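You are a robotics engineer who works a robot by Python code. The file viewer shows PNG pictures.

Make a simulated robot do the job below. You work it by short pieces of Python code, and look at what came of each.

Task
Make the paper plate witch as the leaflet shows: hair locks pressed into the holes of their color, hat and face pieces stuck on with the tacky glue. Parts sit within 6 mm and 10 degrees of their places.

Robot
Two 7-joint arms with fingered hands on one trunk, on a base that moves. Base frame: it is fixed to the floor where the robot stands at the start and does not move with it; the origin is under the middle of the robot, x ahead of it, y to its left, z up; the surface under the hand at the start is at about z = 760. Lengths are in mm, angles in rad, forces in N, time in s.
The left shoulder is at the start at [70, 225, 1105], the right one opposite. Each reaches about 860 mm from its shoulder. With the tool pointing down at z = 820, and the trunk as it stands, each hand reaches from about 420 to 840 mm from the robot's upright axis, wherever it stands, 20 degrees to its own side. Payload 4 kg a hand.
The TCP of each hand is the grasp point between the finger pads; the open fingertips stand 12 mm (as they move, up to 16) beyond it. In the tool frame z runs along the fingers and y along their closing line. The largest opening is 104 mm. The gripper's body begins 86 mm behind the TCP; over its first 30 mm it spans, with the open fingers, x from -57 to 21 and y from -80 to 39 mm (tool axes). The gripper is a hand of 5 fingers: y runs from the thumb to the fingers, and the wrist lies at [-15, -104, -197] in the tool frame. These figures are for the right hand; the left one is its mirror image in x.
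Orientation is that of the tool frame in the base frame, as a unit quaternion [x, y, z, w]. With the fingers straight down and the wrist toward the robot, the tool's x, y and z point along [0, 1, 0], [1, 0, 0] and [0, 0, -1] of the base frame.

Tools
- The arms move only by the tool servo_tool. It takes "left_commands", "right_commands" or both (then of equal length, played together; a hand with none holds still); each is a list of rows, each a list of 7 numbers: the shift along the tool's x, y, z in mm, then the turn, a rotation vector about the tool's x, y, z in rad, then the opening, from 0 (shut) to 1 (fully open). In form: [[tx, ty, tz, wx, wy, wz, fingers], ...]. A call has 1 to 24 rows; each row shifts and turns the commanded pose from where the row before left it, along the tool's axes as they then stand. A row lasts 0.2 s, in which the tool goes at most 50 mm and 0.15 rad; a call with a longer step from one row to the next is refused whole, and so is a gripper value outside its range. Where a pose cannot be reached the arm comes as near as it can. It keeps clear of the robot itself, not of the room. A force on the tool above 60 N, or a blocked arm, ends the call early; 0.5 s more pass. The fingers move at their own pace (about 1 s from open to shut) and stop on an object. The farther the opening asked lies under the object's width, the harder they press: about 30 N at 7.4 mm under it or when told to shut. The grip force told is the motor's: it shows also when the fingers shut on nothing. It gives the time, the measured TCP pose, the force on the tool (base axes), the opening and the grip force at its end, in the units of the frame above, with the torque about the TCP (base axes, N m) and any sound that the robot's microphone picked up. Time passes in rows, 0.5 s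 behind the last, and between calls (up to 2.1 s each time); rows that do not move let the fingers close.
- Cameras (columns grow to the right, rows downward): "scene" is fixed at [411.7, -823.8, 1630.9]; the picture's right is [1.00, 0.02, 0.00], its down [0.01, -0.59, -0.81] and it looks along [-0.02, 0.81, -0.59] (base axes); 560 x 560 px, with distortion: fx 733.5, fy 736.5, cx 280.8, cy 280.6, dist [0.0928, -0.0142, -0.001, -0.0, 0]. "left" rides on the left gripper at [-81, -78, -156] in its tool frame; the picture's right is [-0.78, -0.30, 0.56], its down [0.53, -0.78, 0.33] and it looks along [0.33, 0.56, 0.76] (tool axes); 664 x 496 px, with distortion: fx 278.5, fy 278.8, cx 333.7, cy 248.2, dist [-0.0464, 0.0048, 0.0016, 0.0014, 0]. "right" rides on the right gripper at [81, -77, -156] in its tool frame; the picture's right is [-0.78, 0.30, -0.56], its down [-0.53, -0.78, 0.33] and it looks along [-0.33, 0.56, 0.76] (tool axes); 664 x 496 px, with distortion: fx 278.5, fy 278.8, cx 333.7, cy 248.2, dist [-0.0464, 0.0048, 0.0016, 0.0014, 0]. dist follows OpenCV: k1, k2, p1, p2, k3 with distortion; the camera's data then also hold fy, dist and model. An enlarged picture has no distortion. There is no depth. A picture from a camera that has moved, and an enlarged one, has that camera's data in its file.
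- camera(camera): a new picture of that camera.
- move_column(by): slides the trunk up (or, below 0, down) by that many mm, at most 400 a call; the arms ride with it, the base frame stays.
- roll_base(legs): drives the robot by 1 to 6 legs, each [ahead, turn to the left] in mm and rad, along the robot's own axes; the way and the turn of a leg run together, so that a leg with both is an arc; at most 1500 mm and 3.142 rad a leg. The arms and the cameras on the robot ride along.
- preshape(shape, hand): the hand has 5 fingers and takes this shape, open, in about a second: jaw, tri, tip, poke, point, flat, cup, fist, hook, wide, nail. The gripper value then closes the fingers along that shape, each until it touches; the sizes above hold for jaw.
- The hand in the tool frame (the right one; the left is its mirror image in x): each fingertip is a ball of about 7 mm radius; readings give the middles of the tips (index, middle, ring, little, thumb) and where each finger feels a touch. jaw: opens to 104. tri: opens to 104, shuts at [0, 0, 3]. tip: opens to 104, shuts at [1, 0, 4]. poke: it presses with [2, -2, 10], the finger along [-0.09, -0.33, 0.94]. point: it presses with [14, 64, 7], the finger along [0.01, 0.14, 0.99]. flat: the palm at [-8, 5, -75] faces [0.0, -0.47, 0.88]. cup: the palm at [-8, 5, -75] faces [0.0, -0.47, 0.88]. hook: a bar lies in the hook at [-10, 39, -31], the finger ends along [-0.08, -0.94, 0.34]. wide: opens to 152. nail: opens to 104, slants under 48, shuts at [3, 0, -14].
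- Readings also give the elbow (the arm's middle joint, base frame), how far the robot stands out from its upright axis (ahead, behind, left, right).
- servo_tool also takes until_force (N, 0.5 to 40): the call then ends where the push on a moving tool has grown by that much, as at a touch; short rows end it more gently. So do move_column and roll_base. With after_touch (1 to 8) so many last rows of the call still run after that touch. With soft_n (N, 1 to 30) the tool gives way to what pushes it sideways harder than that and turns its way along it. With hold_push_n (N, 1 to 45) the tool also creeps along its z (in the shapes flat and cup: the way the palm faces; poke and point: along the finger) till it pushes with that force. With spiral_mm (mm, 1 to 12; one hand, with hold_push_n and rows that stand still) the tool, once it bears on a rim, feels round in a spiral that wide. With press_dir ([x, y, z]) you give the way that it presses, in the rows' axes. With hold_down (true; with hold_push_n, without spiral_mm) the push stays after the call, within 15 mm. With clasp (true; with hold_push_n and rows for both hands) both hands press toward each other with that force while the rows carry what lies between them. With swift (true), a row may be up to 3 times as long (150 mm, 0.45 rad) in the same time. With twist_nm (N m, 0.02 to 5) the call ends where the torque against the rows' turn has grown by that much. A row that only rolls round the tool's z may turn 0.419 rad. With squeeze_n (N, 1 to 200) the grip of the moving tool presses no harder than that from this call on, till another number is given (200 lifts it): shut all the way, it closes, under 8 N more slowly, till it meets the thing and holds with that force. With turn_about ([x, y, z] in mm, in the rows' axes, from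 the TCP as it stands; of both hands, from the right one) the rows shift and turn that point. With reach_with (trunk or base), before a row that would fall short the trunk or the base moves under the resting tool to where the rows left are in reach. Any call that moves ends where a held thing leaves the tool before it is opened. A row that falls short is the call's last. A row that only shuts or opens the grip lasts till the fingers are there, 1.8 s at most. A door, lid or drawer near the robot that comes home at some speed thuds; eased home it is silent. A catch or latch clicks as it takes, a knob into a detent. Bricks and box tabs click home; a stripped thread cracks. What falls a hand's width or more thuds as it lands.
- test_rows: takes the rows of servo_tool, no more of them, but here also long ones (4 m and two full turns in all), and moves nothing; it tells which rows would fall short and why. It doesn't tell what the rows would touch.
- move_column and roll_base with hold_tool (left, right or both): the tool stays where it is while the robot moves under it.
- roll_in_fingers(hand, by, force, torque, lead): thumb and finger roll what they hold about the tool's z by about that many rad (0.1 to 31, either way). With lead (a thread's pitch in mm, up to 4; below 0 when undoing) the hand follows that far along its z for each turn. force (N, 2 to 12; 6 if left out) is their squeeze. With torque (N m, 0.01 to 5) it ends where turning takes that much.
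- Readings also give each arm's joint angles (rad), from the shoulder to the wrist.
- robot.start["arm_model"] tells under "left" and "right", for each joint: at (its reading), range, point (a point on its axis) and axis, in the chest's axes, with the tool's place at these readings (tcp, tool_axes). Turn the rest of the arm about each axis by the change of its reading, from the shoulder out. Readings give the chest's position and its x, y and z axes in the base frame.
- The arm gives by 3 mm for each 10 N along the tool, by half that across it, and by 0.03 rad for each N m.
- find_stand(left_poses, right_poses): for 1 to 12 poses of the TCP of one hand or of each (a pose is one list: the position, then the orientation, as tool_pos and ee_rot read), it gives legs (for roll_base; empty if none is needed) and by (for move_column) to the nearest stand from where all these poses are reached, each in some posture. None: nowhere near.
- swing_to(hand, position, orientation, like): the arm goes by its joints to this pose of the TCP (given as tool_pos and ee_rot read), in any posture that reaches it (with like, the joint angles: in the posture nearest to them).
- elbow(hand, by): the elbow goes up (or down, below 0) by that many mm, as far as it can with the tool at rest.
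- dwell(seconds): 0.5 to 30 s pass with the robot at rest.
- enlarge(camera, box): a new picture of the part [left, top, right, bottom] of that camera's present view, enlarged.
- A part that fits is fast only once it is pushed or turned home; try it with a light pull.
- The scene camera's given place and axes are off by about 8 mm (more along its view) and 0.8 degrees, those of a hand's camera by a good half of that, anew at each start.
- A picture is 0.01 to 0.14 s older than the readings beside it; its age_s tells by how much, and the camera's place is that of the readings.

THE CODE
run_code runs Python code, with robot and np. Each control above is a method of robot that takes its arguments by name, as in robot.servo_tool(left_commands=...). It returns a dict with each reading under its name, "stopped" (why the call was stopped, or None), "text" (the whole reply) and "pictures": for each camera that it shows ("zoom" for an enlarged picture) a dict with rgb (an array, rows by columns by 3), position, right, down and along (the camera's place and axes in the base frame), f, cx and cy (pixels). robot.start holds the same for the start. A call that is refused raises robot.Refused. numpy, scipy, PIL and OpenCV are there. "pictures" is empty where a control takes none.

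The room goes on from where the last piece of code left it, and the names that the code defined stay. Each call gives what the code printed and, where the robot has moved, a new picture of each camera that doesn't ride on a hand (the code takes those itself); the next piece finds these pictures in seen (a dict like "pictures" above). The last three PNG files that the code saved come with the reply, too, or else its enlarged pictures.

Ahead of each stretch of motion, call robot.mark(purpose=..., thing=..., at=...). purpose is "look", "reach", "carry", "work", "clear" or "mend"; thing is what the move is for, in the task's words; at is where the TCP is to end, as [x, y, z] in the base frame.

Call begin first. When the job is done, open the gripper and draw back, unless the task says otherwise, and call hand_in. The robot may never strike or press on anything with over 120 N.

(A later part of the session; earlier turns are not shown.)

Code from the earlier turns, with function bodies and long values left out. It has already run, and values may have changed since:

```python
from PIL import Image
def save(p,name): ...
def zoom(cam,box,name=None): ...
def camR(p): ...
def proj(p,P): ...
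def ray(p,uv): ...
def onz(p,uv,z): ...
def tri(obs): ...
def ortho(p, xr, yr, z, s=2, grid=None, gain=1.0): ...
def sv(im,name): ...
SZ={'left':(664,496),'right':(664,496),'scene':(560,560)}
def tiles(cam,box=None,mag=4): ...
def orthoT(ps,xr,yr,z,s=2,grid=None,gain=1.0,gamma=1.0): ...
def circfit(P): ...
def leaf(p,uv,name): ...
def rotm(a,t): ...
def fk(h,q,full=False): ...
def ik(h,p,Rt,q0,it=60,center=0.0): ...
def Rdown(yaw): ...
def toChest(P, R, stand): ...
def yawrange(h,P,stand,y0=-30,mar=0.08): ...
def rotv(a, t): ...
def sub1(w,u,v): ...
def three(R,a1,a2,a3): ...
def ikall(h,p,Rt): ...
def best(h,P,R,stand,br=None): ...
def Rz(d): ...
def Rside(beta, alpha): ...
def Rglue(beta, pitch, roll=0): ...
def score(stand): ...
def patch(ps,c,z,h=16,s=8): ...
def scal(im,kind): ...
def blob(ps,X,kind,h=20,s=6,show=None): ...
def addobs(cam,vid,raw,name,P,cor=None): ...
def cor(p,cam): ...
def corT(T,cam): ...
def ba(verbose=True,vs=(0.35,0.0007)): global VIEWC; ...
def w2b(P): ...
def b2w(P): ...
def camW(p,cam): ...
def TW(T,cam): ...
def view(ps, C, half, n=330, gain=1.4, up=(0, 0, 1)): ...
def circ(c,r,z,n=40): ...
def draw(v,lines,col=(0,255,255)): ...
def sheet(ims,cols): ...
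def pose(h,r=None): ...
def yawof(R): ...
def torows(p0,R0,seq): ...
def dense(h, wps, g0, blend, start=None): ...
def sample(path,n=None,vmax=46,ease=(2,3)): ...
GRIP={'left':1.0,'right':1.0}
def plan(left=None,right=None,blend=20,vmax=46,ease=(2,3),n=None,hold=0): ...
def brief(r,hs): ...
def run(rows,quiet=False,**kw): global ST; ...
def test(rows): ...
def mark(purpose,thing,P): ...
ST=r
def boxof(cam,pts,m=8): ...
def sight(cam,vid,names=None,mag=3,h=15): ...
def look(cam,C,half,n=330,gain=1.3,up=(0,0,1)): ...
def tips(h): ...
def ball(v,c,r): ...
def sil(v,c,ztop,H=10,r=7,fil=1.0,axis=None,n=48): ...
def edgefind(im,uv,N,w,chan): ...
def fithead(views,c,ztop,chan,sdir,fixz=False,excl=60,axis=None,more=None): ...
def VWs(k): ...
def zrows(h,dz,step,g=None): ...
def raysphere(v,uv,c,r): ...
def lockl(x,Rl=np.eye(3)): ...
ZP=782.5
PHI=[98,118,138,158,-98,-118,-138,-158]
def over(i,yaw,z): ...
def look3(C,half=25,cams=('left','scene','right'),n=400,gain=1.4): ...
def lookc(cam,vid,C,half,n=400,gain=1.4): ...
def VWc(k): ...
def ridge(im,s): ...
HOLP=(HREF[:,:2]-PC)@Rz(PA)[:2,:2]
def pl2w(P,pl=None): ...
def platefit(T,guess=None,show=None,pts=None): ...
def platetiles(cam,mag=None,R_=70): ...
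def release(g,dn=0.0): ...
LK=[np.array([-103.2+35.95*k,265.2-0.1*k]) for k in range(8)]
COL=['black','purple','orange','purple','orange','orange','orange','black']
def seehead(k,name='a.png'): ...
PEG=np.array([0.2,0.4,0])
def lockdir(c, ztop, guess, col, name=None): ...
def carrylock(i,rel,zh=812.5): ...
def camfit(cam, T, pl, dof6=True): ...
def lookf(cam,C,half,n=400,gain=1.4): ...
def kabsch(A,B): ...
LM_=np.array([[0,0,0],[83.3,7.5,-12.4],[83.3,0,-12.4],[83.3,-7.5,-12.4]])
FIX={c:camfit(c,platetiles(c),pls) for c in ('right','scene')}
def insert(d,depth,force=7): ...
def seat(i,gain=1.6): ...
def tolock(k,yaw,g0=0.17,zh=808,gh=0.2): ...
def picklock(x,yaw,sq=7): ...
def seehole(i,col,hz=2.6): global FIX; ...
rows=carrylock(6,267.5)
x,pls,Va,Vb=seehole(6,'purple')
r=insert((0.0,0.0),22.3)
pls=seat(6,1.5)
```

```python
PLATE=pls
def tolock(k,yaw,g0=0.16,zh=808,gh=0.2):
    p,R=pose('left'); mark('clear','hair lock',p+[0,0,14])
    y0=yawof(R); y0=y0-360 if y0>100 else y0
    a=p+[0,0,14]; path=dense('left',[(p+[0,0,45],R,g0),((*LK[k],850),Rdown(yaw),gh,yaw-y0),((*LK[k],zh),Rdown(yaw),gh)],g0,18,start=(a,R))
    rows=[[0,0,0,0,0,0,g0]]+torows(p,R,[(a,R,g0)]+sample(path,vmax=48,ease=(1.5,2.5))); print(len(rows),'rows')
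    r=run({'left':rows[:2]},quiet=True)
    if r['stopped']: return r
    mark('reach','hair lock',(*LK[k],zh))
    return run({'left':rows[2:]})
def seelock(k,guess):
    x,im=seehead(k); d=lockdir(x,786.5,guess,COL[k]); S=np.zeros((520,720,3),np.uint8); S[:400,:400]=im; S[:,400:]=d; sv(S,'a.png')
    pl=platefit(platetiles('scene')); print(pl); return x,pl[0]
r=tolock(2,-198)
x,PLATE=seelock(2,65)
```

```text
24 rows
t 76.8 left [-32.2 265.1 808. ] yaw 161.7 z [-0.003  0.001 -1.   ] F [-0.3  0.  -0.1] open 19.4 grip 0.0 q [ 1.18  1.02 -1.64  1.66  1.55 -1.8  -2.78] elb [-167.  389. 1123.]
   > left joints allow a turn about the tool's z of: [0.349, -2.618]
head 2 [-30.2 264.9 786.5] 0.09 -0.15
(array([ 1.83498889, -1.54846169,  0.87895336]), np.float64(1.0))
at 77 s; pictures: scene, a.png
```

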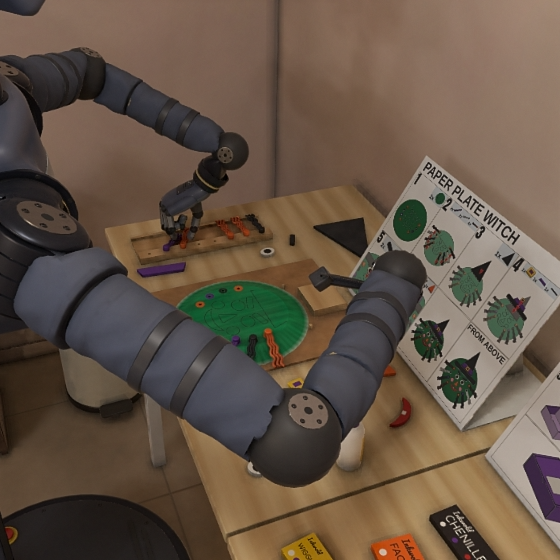

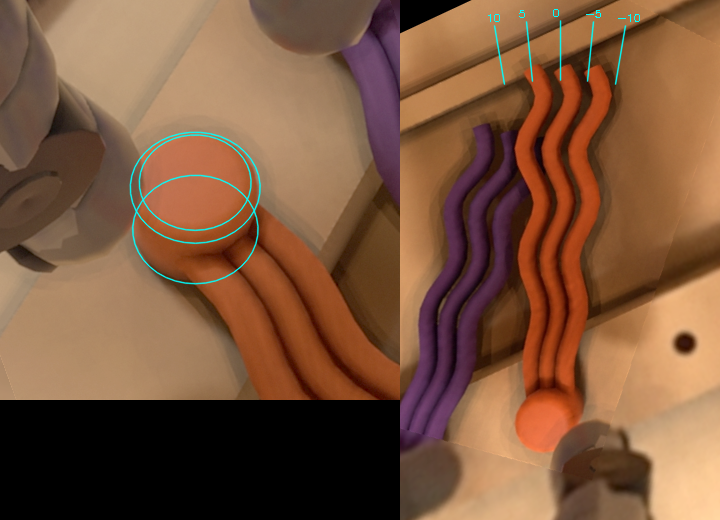

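```python
r=picklock(x,-203)
sv(lockdir(x,786.5,64.5,'orange'),'a.png')
```

```text
t 79.8 left [-30.2 263.1 789. ] yaw 157.3 z [-0.006 -0.    -1.   ] F [-0.3  0.2  1.8] open 7.9 grip 2.2 q [ 1.16  0.99 -1.66  1.63  1.49 -1.78 -2.84] elb [-167.  380. 1116.]
   > left_touch: [[-1.2, 13.0, 10.4], -, -, -, [0.9, -5.8, 3.4]]
   > left joints allow a turn about the tool's z of: [0.175, -2.793]
   > a touch in row 7; it went on from row 10
[[0.2, 12.6, 5.1], [8.5, -3.7, -47.3], [25.7, -7.4, -55.3], [36.1, -7.8, -62.5], [0.0, -12.8, 2.7]]
at 80 s; pictures: scene, a.png
```

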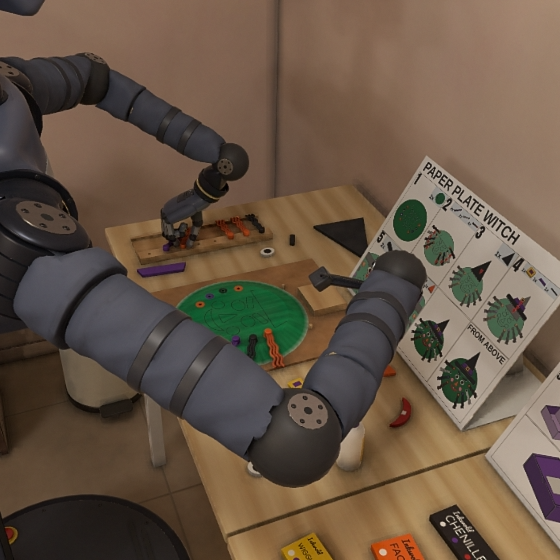

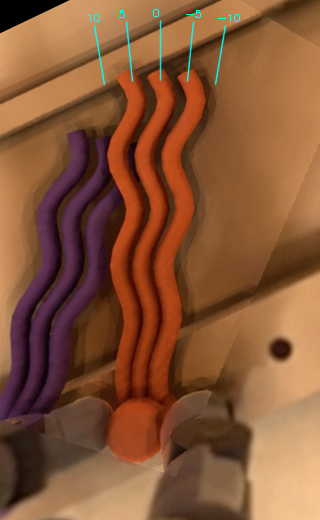

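```python
r=run({'left':[[0,0,-0.7,0,0,0,0],[0,0,0,0,0,0,0]]}); print(r['left_fingertips'])
```

```text
t 80.7 left [-29.1 265.6 789.4] yaw 157.3 z [-0.006 -0.    -1.   ] F [-2.7  0.4  0. ] open 9.8 grip 4.2 q [ 1.16  0.98 -1.66  1.63  1.49 -1.78 -2.84] elb [-160.  380. 1116.]
   > left_touch: [[0.0, 6.6, 4.6], -, -, -, [1.3, -6.5, 2.8]]
   > left joints allow a turn about the tool's z of: [0.175, -2.793]
[[-1.3, 11.8, 3.4], [9.3, -2.9, -54.1], [23.2, -6.9, -61.1], [36.3, -6.9, -66.8], [0.0, -12.8, 2.7]]
at 81 s; pictures: scene
```

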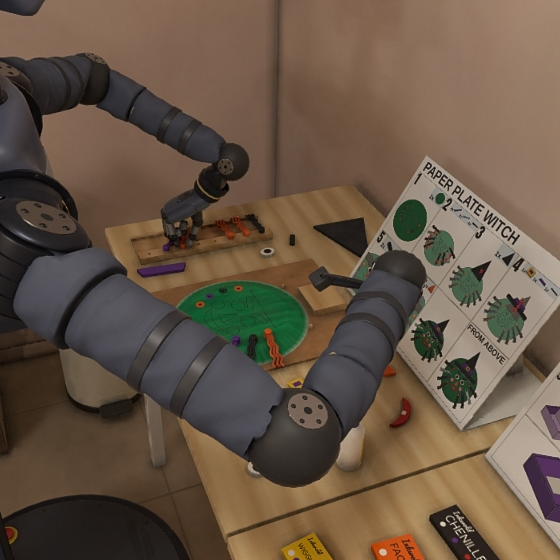

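```python
rows=carrylock(7,63.5+202.7); 
r=run(rows); print(r['left_fingertips'])
x,pls,Va,Vb=seehole(7,'orange')
```

```text
22 rows, yaw -63.32104664181912
t 85.6 left [-58.9 -57.2 811.7] yaw -63.6 z [ 0.004 -0.004 -1.   ] F [ 0.6 -1.   0.6] open 8.8 grip 3.3 q [ 0.87  0.82 -1.48  2.22  0.7  -0.9   0.37] elb [-158.  343. 1035.]
   > left_touch: [[0.4, 7.1, 4.1], -, -, -, [0.1, -7.8, 3.3]]
   > left joints allow a turn about the tool's z of: [3.84, -1.396]
[[-1.3, 11.8, 3.4], [8.5, -3.1, -54.6], [24.6, -5.7, -60.8], [36.8, -6.7, -66.6], [0.0, -12.8, 2.7]]
plate(scene) [ 1.83 -1.58  0.89] 0.65
left plate seen at offset [-0.43  0.34 -0.08 -0.63] vis 0.68
right plate seen at offset [-0.27  0.64  0.    0.5 ] vis 0.78
Traceback (most recent call last):
  File "code56", line 8, in seehole
    Va=[lookf(c,x-[0,0,11],18,400,g) for c in ('left','scene','right')]; Vb=[lookf(c,E,20,400,g) for c in ('left','scene','right')]
                                                                             ~~~~~^^^^^^^^^^^^^^
  File "code50", line 21, in lookf
    v=look(cam,C,half,n); T=[FIX[cam](p) for p in v['T']]; return view(T,C,half,n,gain)
  File "code24", line 10, in look
    T=[camW(zoom(cam,box),cam),p]; v=view(T,C,half,n,gain,up); v['T']=T; return v
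            ~~~~^^^^^^^^^
  File "code2", line 3, in zoom
    r=robot.enlarge(camera=cam,box=box)
Refused: -35 is not a number from 0 to 664
at 86 s; pictures: scene, 424_zoom.png, 426_zoom.png, 428_zoom.png
```

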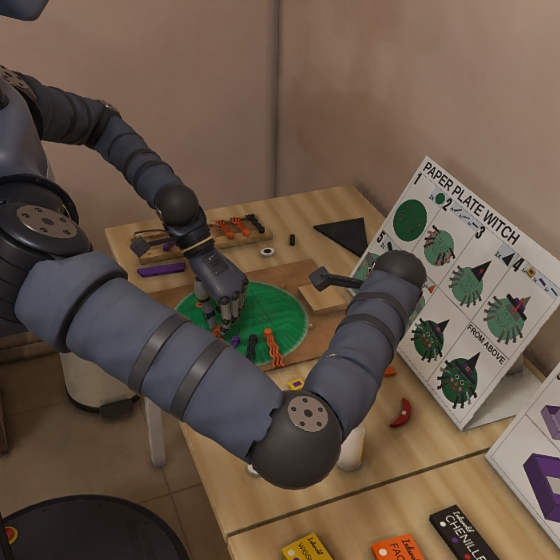

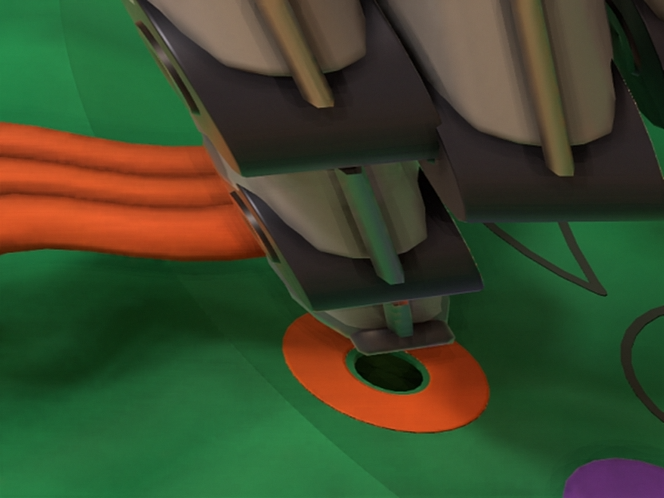

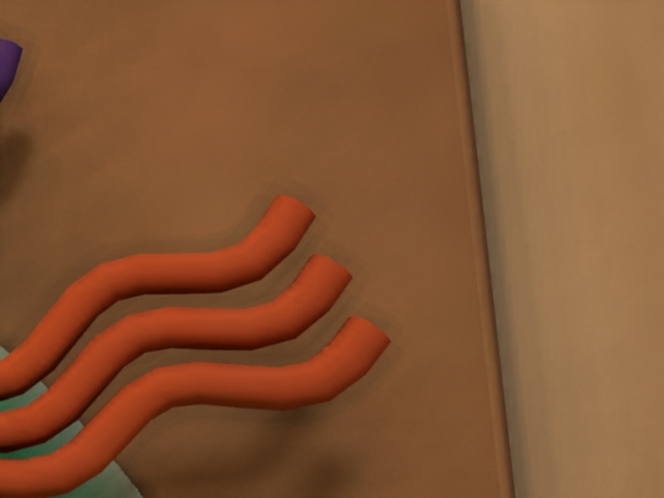

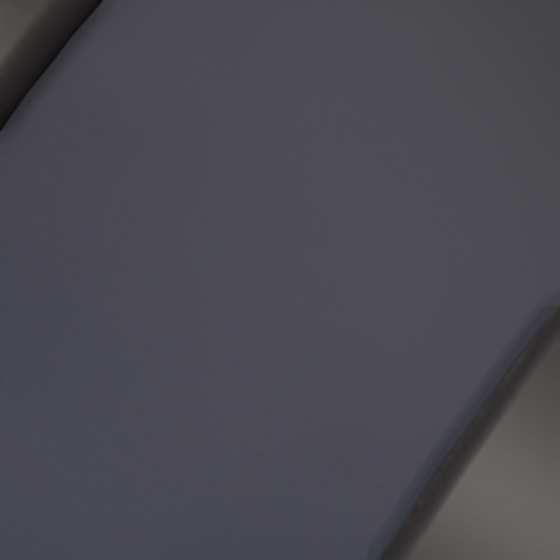

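```python
def look(cam,C,half,n=330,gain=1.3,up=(0,0,1)):
    p=camW(robot.camera(camera=cam)['pictures'][cam],cam); C=np.array(C,float)
    R=camR(p); al=C-p['position']; al/=np.linalg.norm(al); a=np.cross(al,R[1]); a/=np.linalg.norm(a); b=np.cross(al,a)
    uv=proj(p,[C+half*1.2*(a*np.cos(t)+b*np.sin(t)) for t in np.linspace(0,6.28,12)]); W,H=SZ[cam]
    box=[int(max(0,uv[:,0].min())),int(max(0,uv[:,1].min())),int(min(W,uv[:,0].max()+1)),int(min(H,uv[:,1].max()+1))]
    T=[p]
    if box[2]-box[0]>8 and box[3]-box[1]>8 and uv.min()>-5000: T=[camW(zoom(cam,box),cam),p]
    v=view(T,C,half,n,gain,up); v['T']=T; return v
x,pls,Va,Vb=seehole(7,'orange')
```

```text
plate(scene) [ 1.83 -1.58  0.89] 0.65
left plate seen at offset [-0.43  0.34 -0.08 -0.63] vis 0.68
right plate seen at offset [-0.27  0.65  0.    0.49] vis 0.78
model head [-56.4 -57.7 809.1]
at 86 s; pictures: a.png
```

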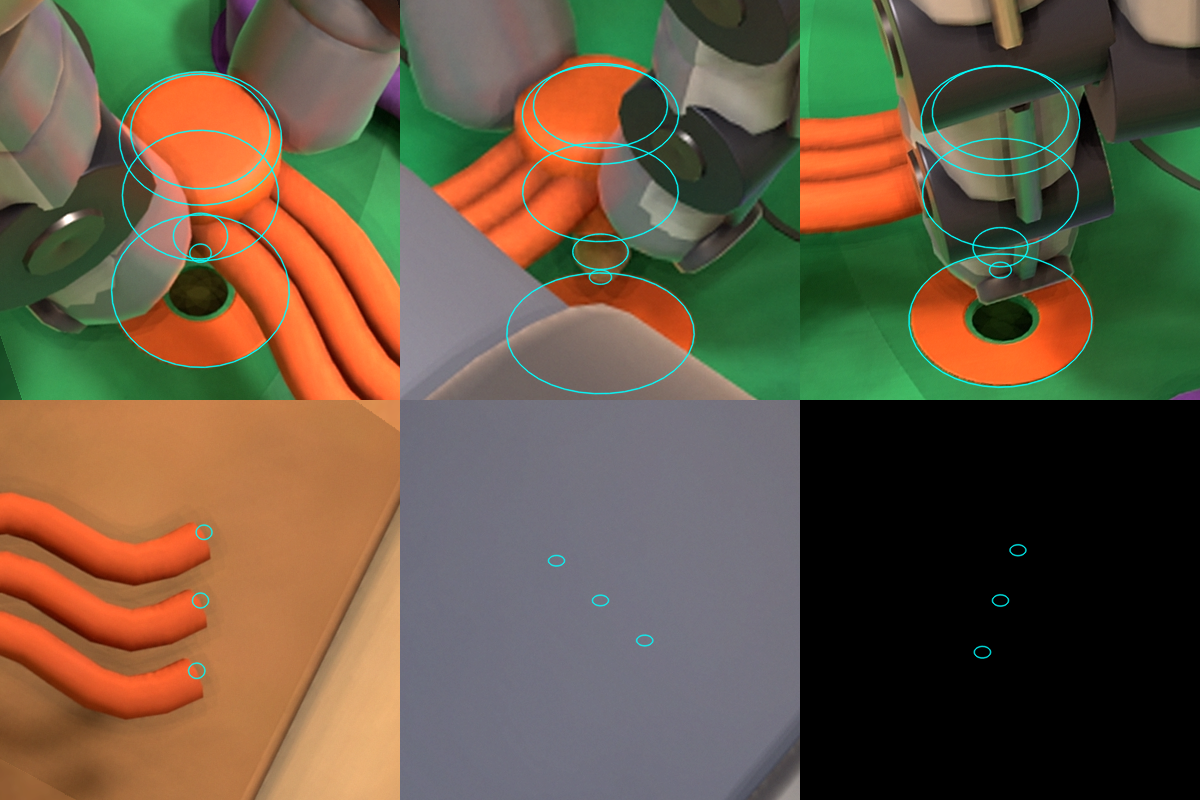

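```python
r=insert((0.2,0.0),19.8)
PLATE=seat(7,1.4); Image.open('a.png').save('b.png')
if 'snap' in r['text']:
    r=tolock(5,0)
    x,PLATE=seelock(5,90)
```

```text
t 88.3 left [-56.7 -58.5 793.6] yaw -63.6 z [ 0.006 -0.004 -1.   ] F [-0.3  0.4  4.2] open 9.0 grip 6.3 q [ 0.83  0.81 -1.49  2.18  0.67 -0.87  0.36] elb [-166.  343. 1030.]
   > left_touch: [[-0.1, 7.2, 5.2], -, -, -, [0.9, -8.9, 4.9]]
   > left joints allow a turn about the tool's z of: [3.84, -1.92]
   > heard: snap
[[-1.2, 11.2, 4.4], [8.5, -3.1, -54.6], [24.8, -5.6, -62.1], [36.0, -6.9, -67.5], [0.0, -12.8, 2.7]]
plate [ 1.41 -2.32  0.98] 0.57
13 rows
t 92.9 left [ 74.7 265.4 807. ] yaw 0.2 z [-0.001  0.004 -1.   ] F [ 0.2  0.8 -0.4] open 18.0 grip 0.0 q [ 0.77  1.33 -1.26  1.92  0.66 -0.74  0.96] elb [-273.  432. 1123.]
   > left joints allow a turn about the tool's z of: [0.349, -2.443]
head 5 [ 77.4 264.7 786.5] 0.04 -0.1
(array([ 1.54668755, -2.24455138,  0.98635747]), np.float64(1.0))
at 93 s; pictures: scene, b.png, a.png
```

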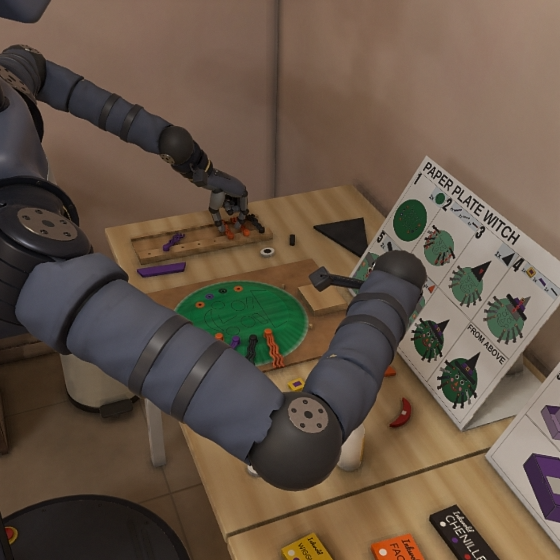

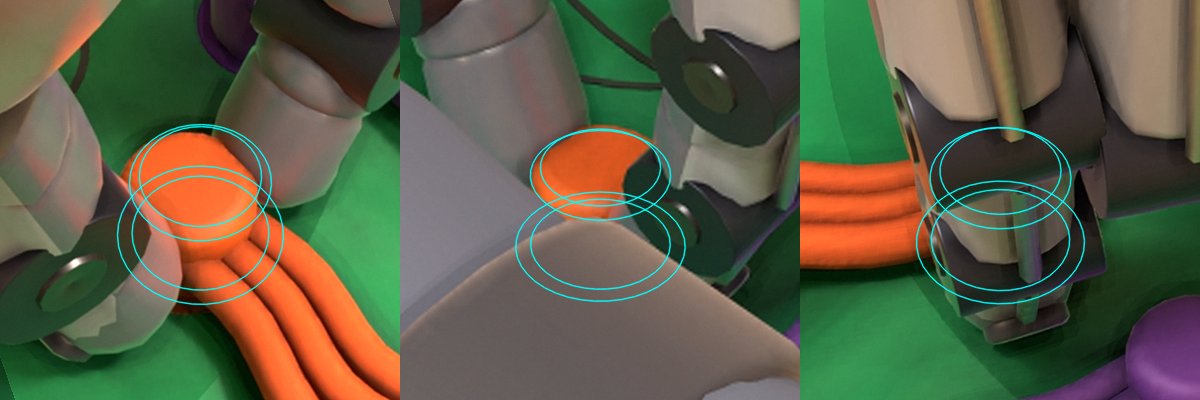

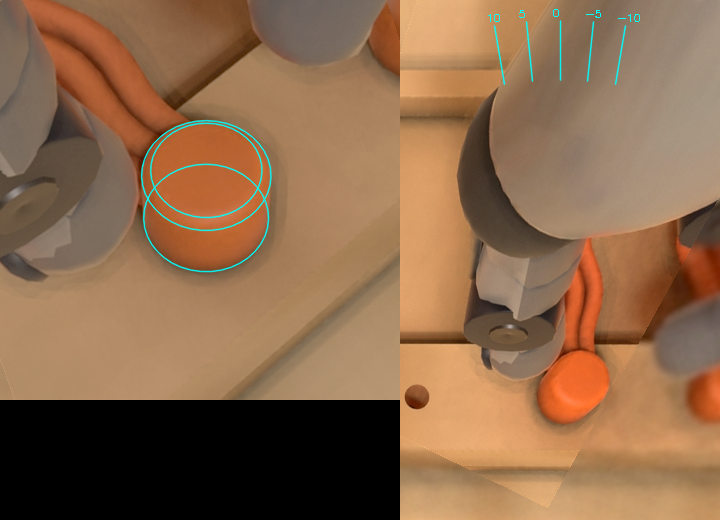

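```python
def picklock(x,yaw,sq=7):
    p,R=pose('left'); R2=Rdown(yaw); t=np.r_[x[:2]-(R2@PEG)[:2],0]; g=GRIP['left']; y0=yawof(R); y0=y0-360 if y0-yaw>180 else y0
    n=max(1,int(np.ceil(abs(yaw-y0)/7))); seq=[(p+(t+[0,0,799.5]-p)*(k+1)/n,Rdown(y0+(yaw-y0)*(k+1)/n),g) for k in range(n)]
    seq+=[(t+[0,0,z],R2,g) for z in (795,792.5,791,789.5,788,786.5,785,783.5)]
    rows=torows(p,R,seq)+[[0,0,-0.5,0,0,0,g],[0,0,0,0,0,0,0]]
    mark('reach','hair lock',t+[0,0,790])
    r=run({'left':rows},until_force=1.5,after_touch=2,squeeze_n=sq); f=np.array(r['left_fingertips']); print(f[[0,4]].tolist())
    return abs(f[0,0]-f[4,0])<3.5 and r['left_grasp_force']>3.5 and 21<f[0,1]-f[4,1]<26.5
ok=picklock(x,0); print(ok)
if ok:
    r=run(carrylock(0,90)); print(r['left_fingertips'])
    x,pls,Va,Vb=seehole(0,'orange')
```

```text
t 96.0 left [ 77.9 265.5 789.7] yaw 0.2 z [ 0.002  0.004 -1.   ] F [1.2 0.2 1.3] open 6.7 grip 5.3 q [ 0.74  1.3  -1.26  1.88  0.63 -0.71  0.98] elb [-266.  429. 1113.]
   > left_touch: [[-2.1, 9.5, 8.6], -, -, -, [-0.6, -8.7, 3.7]]
   > left joints allow a turn about the tool's z of: [0.349, -2.443]
   > a touch in row 8; it went on from row 10
[[-0.8, 10.5, 5.3], [-0.3, -13.6, 2.8]]
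True
9 rows, yaw 8.986357474283011
t 98.3 left [ 25.7  74.3 812.3] yaw 8.9 z [-0.    -0.003 -1.   ] F [-0.2  0.1  0.3] open 9.2 grip 6.9 q [ 0.74  0.89 -1.3   2.21  0.3  -1.45  1.46] elb [-191.  364. 1031.]
   > left_touch: [[0.1, 6.5, 3.6], -, -, -, [0.0, -6.7, 3.1]]
   > left joints allow a turn about the tool's z of: [4.363, -0.698]
[[-1.3, 11.0, 4.4], [7.3, -2.2, -58.4], [25.6, -4.8, -65.0], [36.1, -6.7, -70.0], [0.8, -12.2, 2.7]]
plate(scene) [ 1.55 -2.24  0.99] 1.0
left plate seen at offset [-0.85 -0.33  0.03 -1.67] vis 1.00
right plate seen at offset [-0.38  0.68 -0.02  0.54] vis 1.00
model head [ 26.6  74.6 809.7]
at 98 s; pictures: scene, a.png
```

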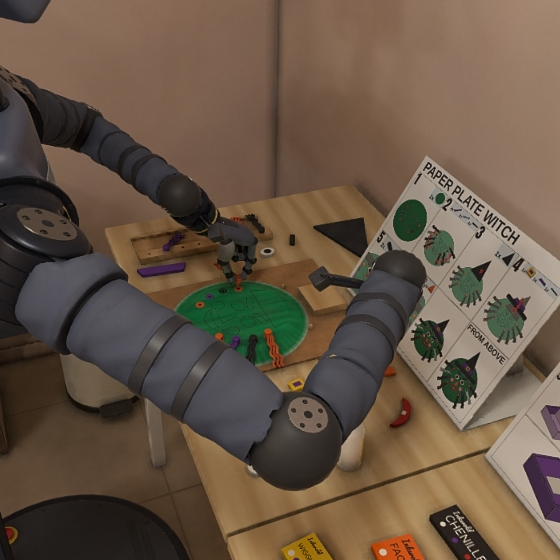

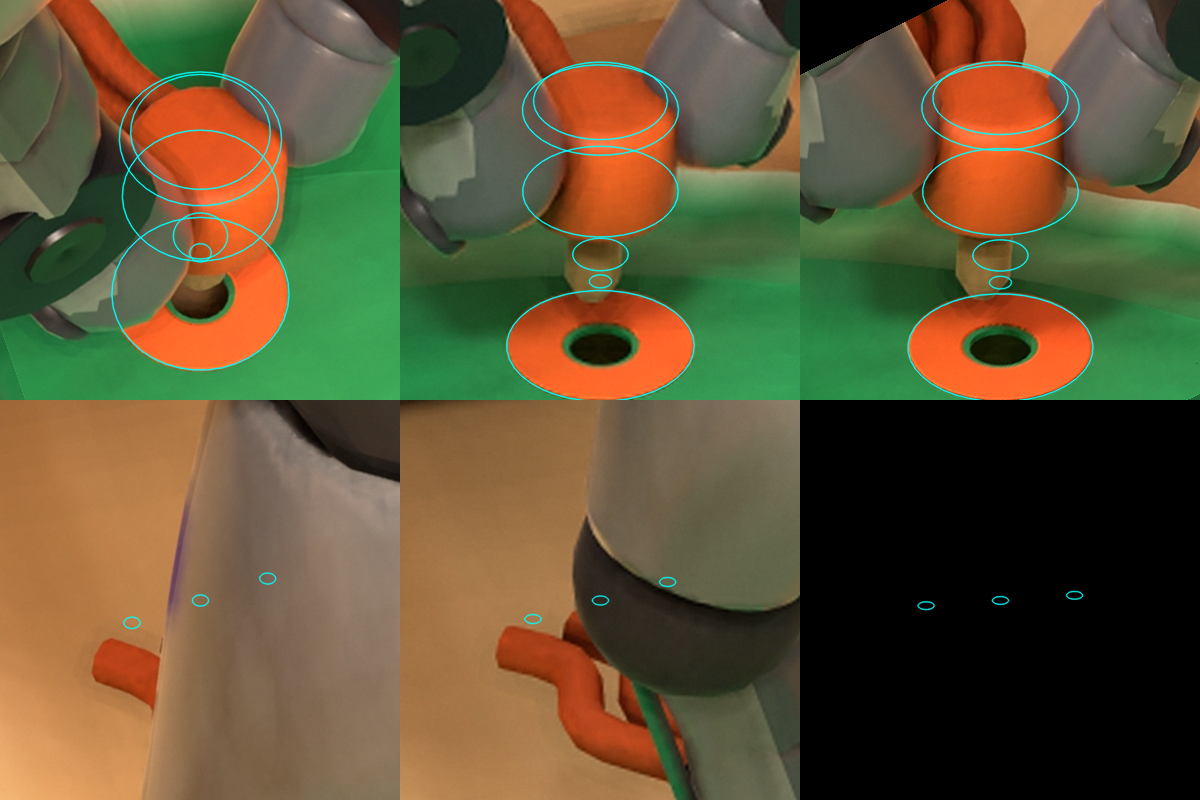

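```python
def tipoff(uvs):
    X,e=tri([(v,uv) for v,uv in zip(Va,uvs) if uv]); d=x[:2]-X[:2]; print('tip',X.round(1),np.round(e,1),'correction',d.round(1)); return X,d
X,d=tipoff([(203,283),(191,297),(183,294)])
E,e=tri([(Vb[0],(98,260)),(Vb[1],(100,247))]); print('end',E.round(1),e,'model',(LM_[1]@Rz(99).T+x).round(1))
```

```text
tip [ 24.8  71.5 790.5] [0.2 0.1 0.2] correction [1.8 3.1]
end [  1.5 151.2 797.7] [np.float64(0.08569968496052299), np.float64(0.08569968496054944)] model [  6.2 155.7 797.3]
at 98 s; pictures: none, as the robot has not moved
```

```python
def adjust(d,dz,dyaw=0):
    p,R=pose('left'); R2=Rz(dyaw)@R; return run({'left':torows(p,R,[(p+[d[0],d[1],dz],R2,0)])})
r=adjust((1.7,2.9),-4,-2.7)
x,pls,Va,Vb=seehole(0,'orange')
```

```text
t 99.0 left [ 26.8  76.  807.4] yaw 6.1 z [-0.    -0.003 -1.   ] F [ 0.1 -0.3  0.2] open 9.2 grip 6.7 q [ 0.74  0.92 -1.3   2.2   0.3  -1.4   1.42] elb [-195.  367. 1037.]
   > left_touch: [[0.2, 7.1, 4.3], -, -, -, [-1.7, -7.4, 2.5]]
   > left joints allow a turn about the tool's z of: [4.363, -1.571]
plate(scene) [ 1.55 -2.24  0.99] 1.0
left plate seen at offset [ 0.46 -0.36 -0.09 -0.3 ] vis 1.00
right plate seen at offset [-0.39  0.65 -0.02  0.48] vis 1.00
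model head [ 26.6  74.6 804.8]
at 99 s; pictures: scene, a.png
```

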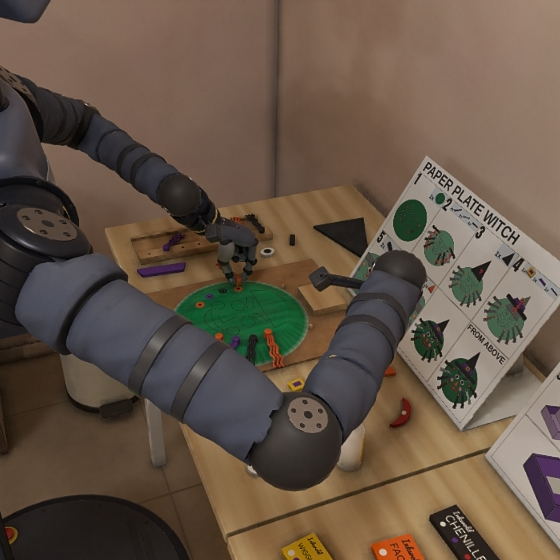

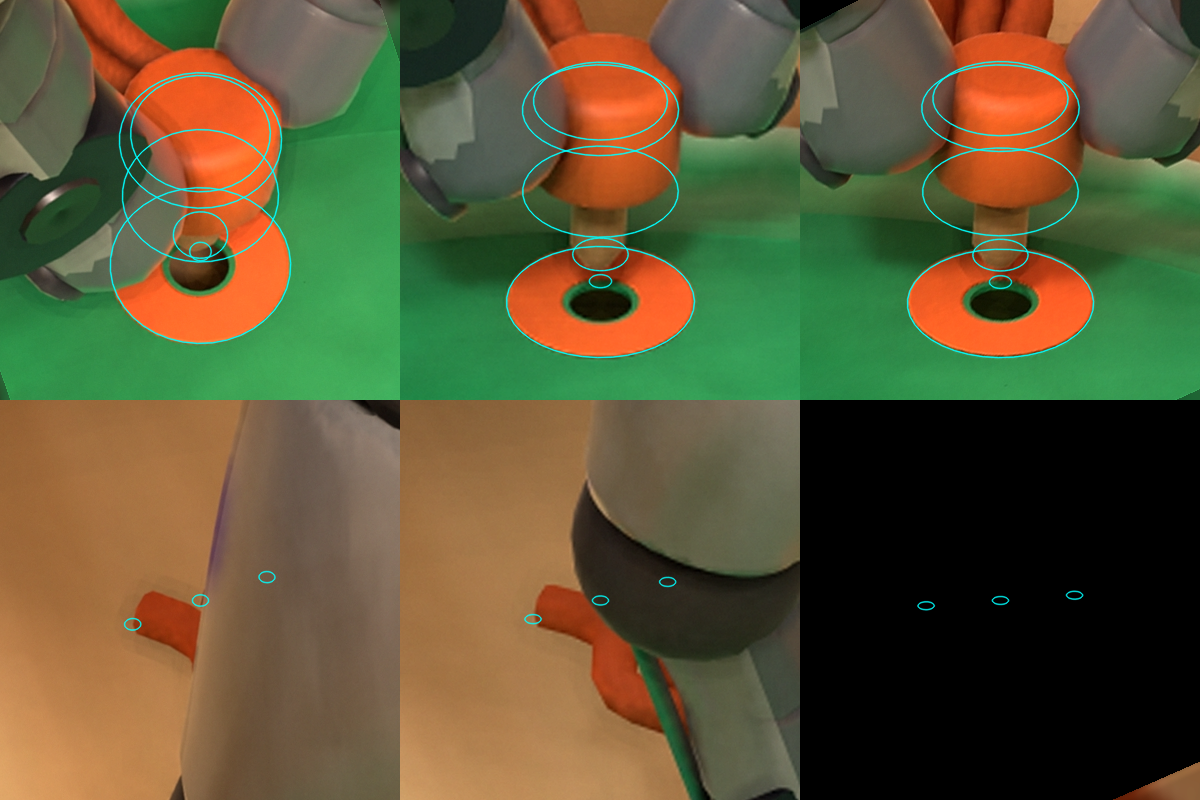

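```python
X,d=tipoff([(200,249),(197,263),(200,262)])
r=insert(d*0.6,X[2]+20.5-792.5+2.8)
PLATE=seat(0,1.4); Image.open('a.png').save('b.png')
if 'snap' in r['text']:
    r=tolock(7,0)
    x,PLATE=seelock(7,90)
```

```text
tip [ 26.2  73.9 787.3] [0.4 0.1 0.4] correction [0.4 0.8]
t 101.3 left [ 26.5  76.5 794.2] yaw 6.2 z [ 0.004 -0.005 -1.   ] F [-1.1  0.2  6.2] open 9.1 grip 6.9 q [ 0.71  0.91 -1.31  2.17  0.26 -1.36  1.43] elb [-198.  364. 1023.]
   > left_touch: [[-1.0, 7.5, 5.3], -, -, -, [-2.1, -10.4, 5.7]]
   > left joints allow a turn about the tool's z of: [4.363, -1.571]
   > heard: snap
[[-1.3, 11.0, 4.4], [7.3, -2.2, -58.4], [25.6, -4.8, -65.0], [36.1, -6.7, -70.0], [-0.2, -12.9, 3.2]]
plate [ 1.39 -2.41  1.01] 1.0
10 rows
t 105.7 left [146.9 265.6 803.4] yaw -0.0 z [-0.01   0.001 -1.   ] F [ 1.  -0.2 -0.3] open 20.8 grip 0.0 q [ 0.85  1.14 -1.2   1.65  0.83 -0.78  0.73] elb [-226.  408. 1092.]
   > left joints allow a turn about the tool's z of: [2.269, -3.142]
head 7 [149.  263.  786.5] 0.05 -0.23
(array([ 1.50017376, -2.18752037,  1.02282669]), np.float64(1.0))
at 106 s; pictures: scene, b.png, a.png
```

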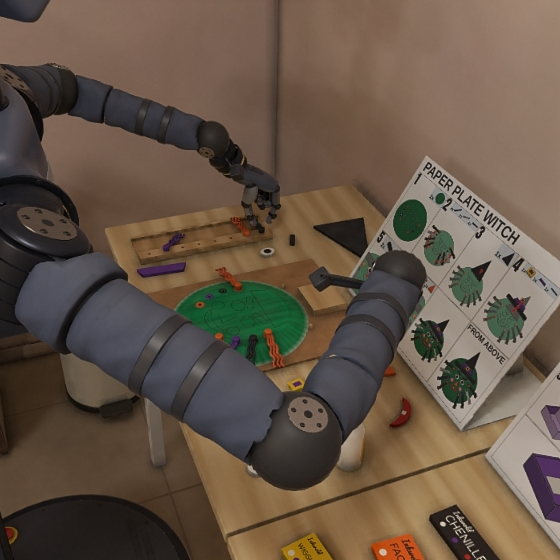

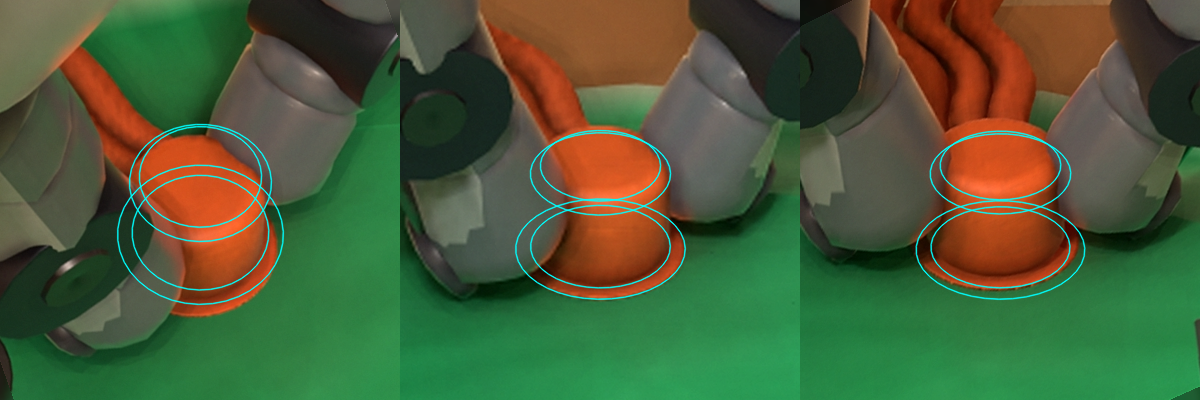

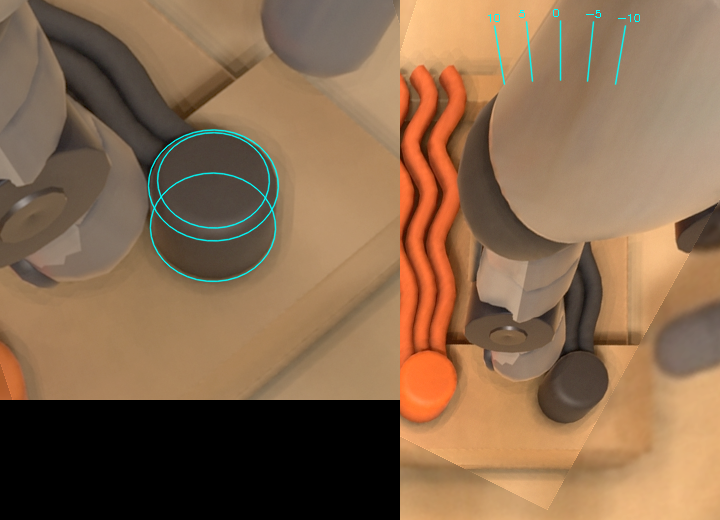

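```python
ok=picklock(x,0); print(ok)
if ok:
    r=run(carrylock(1,91.5,zh=810.5)); print(r['left_fingertips'])
    x,pls,Va,Vb=seehole(1,'black')
```

```text
t 108.7 left [150.9 260.9 788.2] yaw -0.0 z [-0.003 -0.002 -1.   ] F [ 0.9 -0.9  0.8] open 9.6 grip 0.0 q [ 0.82  1.1  -1.2   1.62  0.78 -0.74  0.76] elb [-219.  405. 1082.]
   > left_touch: [[-3.3, 11.1, 10.9], -, -, -, [1.6, -8.0, 3.8]]
   > left joints allow a turn about the tool's z of: [0.349, -2.967]
   > a touch in row 8; it went on from row 10
[[-0.9, 10.0, 3.7], [-0.3, -15.1, 3.0]]
False
at 109 s; pictures: scene
```

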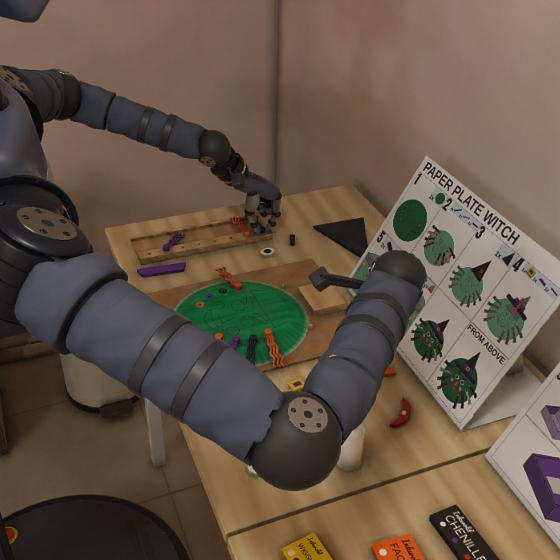

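```python
p,R=pose('left'); x2,im=seehead(7); print(R.T@(x2-p))
v=look('scene',(*LK[7],783),22,400,2.0); sv(sheet([im,v['rgb']],2),'a.png')
```

```text
head 7 [149.6 263.5 786.5] 0.03 -0.05
[ 2.61573584 -1.29578603  1.69857437]
at 109 s; pictures: a.png
```

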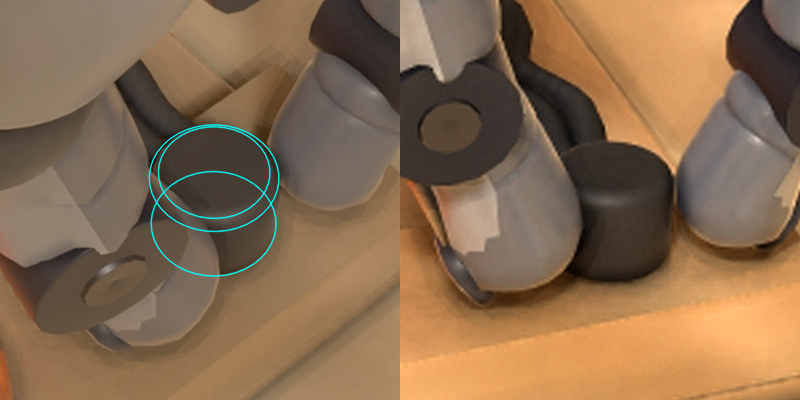

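```python
mark('mend','hair lock',(149.4,263.3,789))
r=run({'left':[[2.3,-1.5,-0.7,0,0,0,0.15],[0,0,0,0,0,0,0.15],[0,0,0,0,0,0,0]]},squeeze_n=7); f=np.array(r['left_fingertips']); print(f[[0,4]])
p,R=pose('left'); x2,im=seehead(7); print(R.T@(x2-p)); sv(im,'a.png')
```

```text
t 110.1 left [149.7 263.9 789. ] yaw -0.0 z [-0.003 -0.002 -1.   ] F [-0.2 -0.8 -0.7] open 5.8 grip 6.4 q [ 0.82  1.12 -1.2   1.63  0.79 -0.74  0.75] elb [-221.  406. 1084.]
   > left_mean force: [-0.15, -0.65, 0.2]
   > left_touch: [[0.2, 6.4, 3.8], -, -, -, [0.2, -5.7, 4.5]]
   > right_mean force: [0.17, -0.15, 0.08]
   > left joints allow a turn about the tool's z of: [0.349, -2.967]
[[ -0.2  11.5   4.8]
 [ -1.1 -12.3   3.6]]
head 7 [147.7 264.4 786.5] 0.22 0.02
[ 0.42254577 -1.95387566  2.50561099]
at 110 s; pictures: scene, a.png
```

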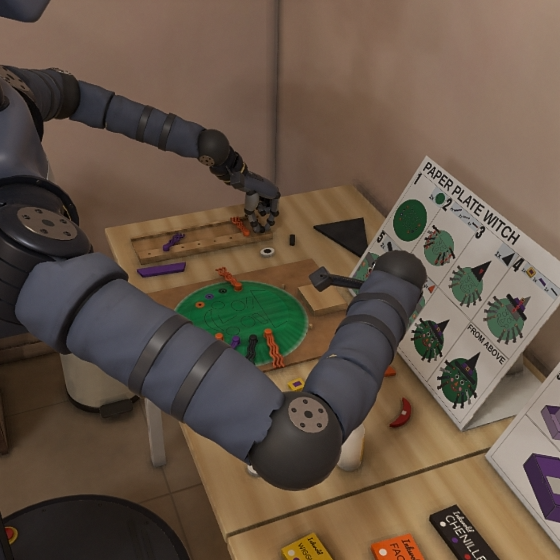

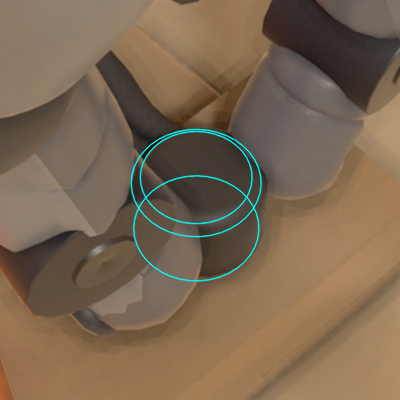

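```python
r=run(carrylock(1,90,zh=810.5)); print(r['left_fingertips'])
x,pls,Va,Vb=seehole(1,'black')
```

```text
10 rows, yaw 29.022826689043995
t 112.6 left [ -6.6  80.1 809. ] yaw 29.0 z [ 0.007 -0.001 -1.   ] F [-0.   0.2  0.1] open 6.0 grip 6.9 q [ 0.65  0.8  -1.28  2.26  0.2  -1.78  1.75] elb [-194.  341.  999.]
   > left_touch: [[0.8, 6.7, 4.3], -, -, -, [0.4, -6.0, 4.2]]
   > left joints allow a turn about the tool's z of: [4.887, -1.047]
[[-1.1, 11.6, 4.0], [7.9, -2.2, -58.8], [24.5, -3.5, -66.1], [37.0, -4.9, -70.6], [-0.1, -10.2, 3.1]]
plate(scene) [ 1.5  -2.19  1.02] 1.0
left plate seen at offset [ 0.22 -0.2  -0.1  -0.7 ] vis 1.00
right plate seen at offset [-0.39  0.69 -0.02  0.59] vis 1.00
model head [ -4.1  78.5 806.4]
at 113 s; pictures: scene, a.png
```

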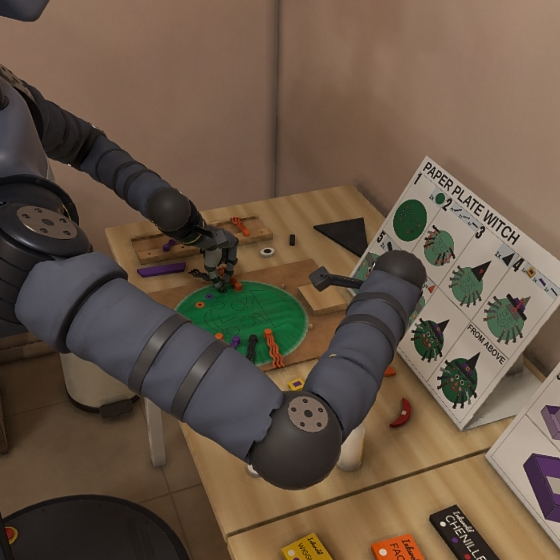

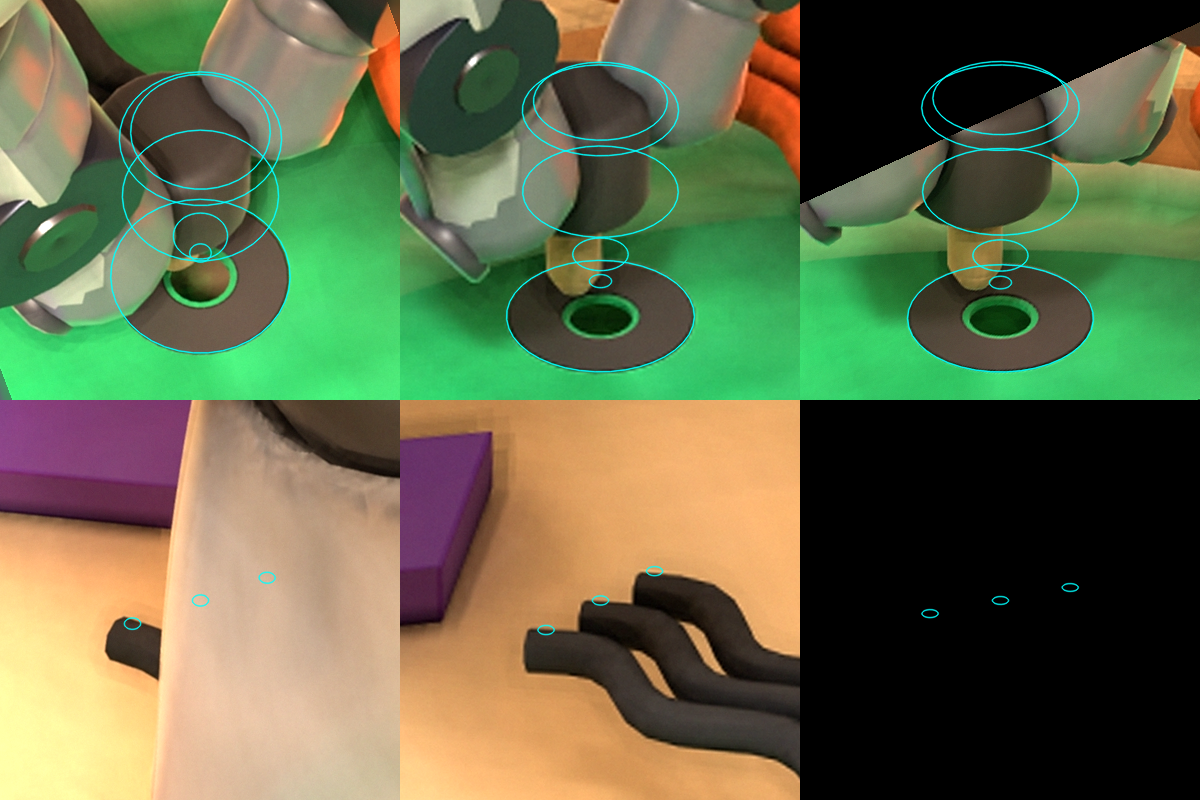

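```python
def tolock(k,yaw,g0=0.16,zh=808,gh=0.2):
    p,R=pose('left'); mark('clear','hair lock',p+[0,0,14]); p=p-[0,0,max(0,ST['left_ft_force'][2]-0.5)*0.55]
    y0=yawof(R); y0=y0-360 if y0>100 else y0
    a=p+[0,0,16]; path=dense('left',[(p+[0,0,47],R,g0),((*LK[k],850),Rdown(yaw),gh,yaw-y0),((*LK[k],zh),Rdown(yaw),gh)],g0,18,start=(a,R))
    rows=[[0,0,0,0,0,0,g0]]+torows(p,R,[(a,R,g0)]+sample(path,vmax=48,ease=(1.5,3.5))); print(len(rows),'rows')
    r=run({'left':rows[:2]},quiet=True)
    if r['stopped']: return r
    mark('reach','hair lock',(*LK[k],zh))
    return run({'left':rows[2:]+[[0,0,0,0,0,0,gh]]})
X,d=tipoff([(178,262),(175,289),(176,285)])
r=insert(d*0.9,X[2]+20.5-792.5+2.8)
PLATE=seat(1,1.8); Image.open('a.png').save('b.png')
if 'snap' in r['text']:
    r=tolock(1,-36)
    x,im=seehead(1); print(platefit(platetiles('scene')))
    v=look('scene',(-45,300,778),55,400,1.4); sv(sheet([im,draw(v,[np.array([np.r_[x[:2],779],np.r_[x[:2]+83*np.array([np.cos(np.radians(a)),np.sin(np.radians(a))]),772]]) for a in (52,)])],2),'a.png')
```

```text
tip [ -6.3  78.4 786. ] [0.1 0.1 0.1] correction [2.3 0.1]
t 114.9 left [ -1.7  79.3 794.3] yaw 28.8 z [ 0.009 -0.002 -1.   ] F [-0.9 -0.9  3.5] open 6.1 grip 7.0 q [ 0.63  0.79 -1.28  2.21  0.17 -1.74  1.75] elb [-197.  336.  994.]
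   > left_touch: [[-0.3, 8.3, 4.9], -, -, -, [0.3, -6.6, 2.3]]
   > left joints allow a turn about the tool's z of: [4.887, -0.349]
   > heard: snap
[[-1.7, 12.0, 3.8], [7.9, -2.2, -58.8], [24.5, -3.5, -66.1], [37.0, -4.9, -70.6], [-0.7, -12.4, 2.8]]
plate [ 2.59 -1.44  0.69] 1.0
13 rows
t 119.9 left [-69.4 265.4 808.2] yaw -35.8 z [ 0.001  0.002 -1.   ] F [-1.  -0.4  0.4] open 16.4 grip 0.1 q [ 0.32  1.7  -1.11  2.11  1.34 -0.2  -0.15] elb [-345.  449. 1219.]
   > left joints allow a turn about the tool's z of: [0.0, 0.0]
head 1 [-67.8 266.4 786.5] 0.05 -0.22
(array([ 2.76344892, -1.33952331,  0.64840488]), np.float64(1.0))
at 120 s; pictures: scene, b.png, a.png
```

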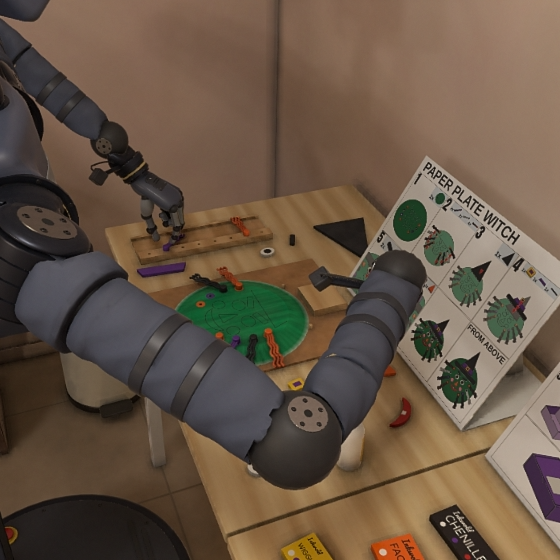

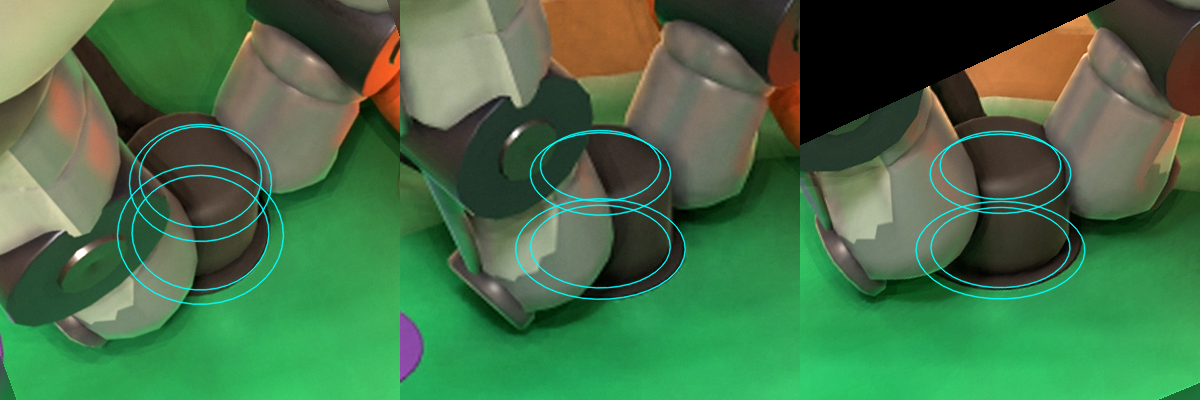

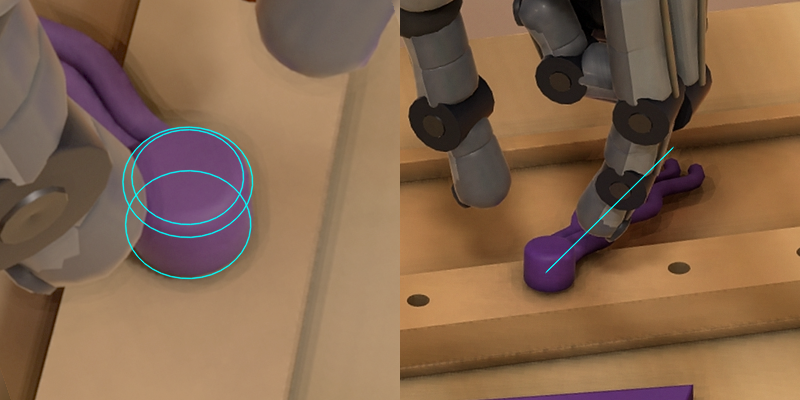

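```python
PLATE=np.array([2.76,-1.34,0.65])
ok=picklock(x,-36); print(ok)
rows=carrylock(2,52+36,zh=811.5); test(rows)
```

```text
t 123.8 left [-66.5 266.  788.9] yaw -36.3 z [-0.001  0.002 -1.   ] F [0.2 0.  0.2] open 8.4 grip 7.2 q [ 0.3   1.65 -1.12  2.06  1.33 -0.19 -0.18] elb [-339.  445. 1198.]
   > left_touch: [[-0.6, 5.4, 3.8], -, -, -, [0.6, -7.6, 3.1]]
   > left joints allow a turn about the tool's z of: [0.0, 0.0]
   > a touch in row 8; it went on from row 10
[[-1.7, 10.4, 3.5], [-0.2, -12.6, 3.0]]
True
15 rows, yaw 50.650000000000006
test: every row is in reach
left fingertips at the last pose, as now bent (base frame): [[287.0, 324.0, 808.0], [273.0, 314.0, 864.0], [257.0, 315.0, 872.0], [246.0, 318.0, 878.0], [279.0, 302.0, 809.0]]
at 124 s; pictures: scene
```

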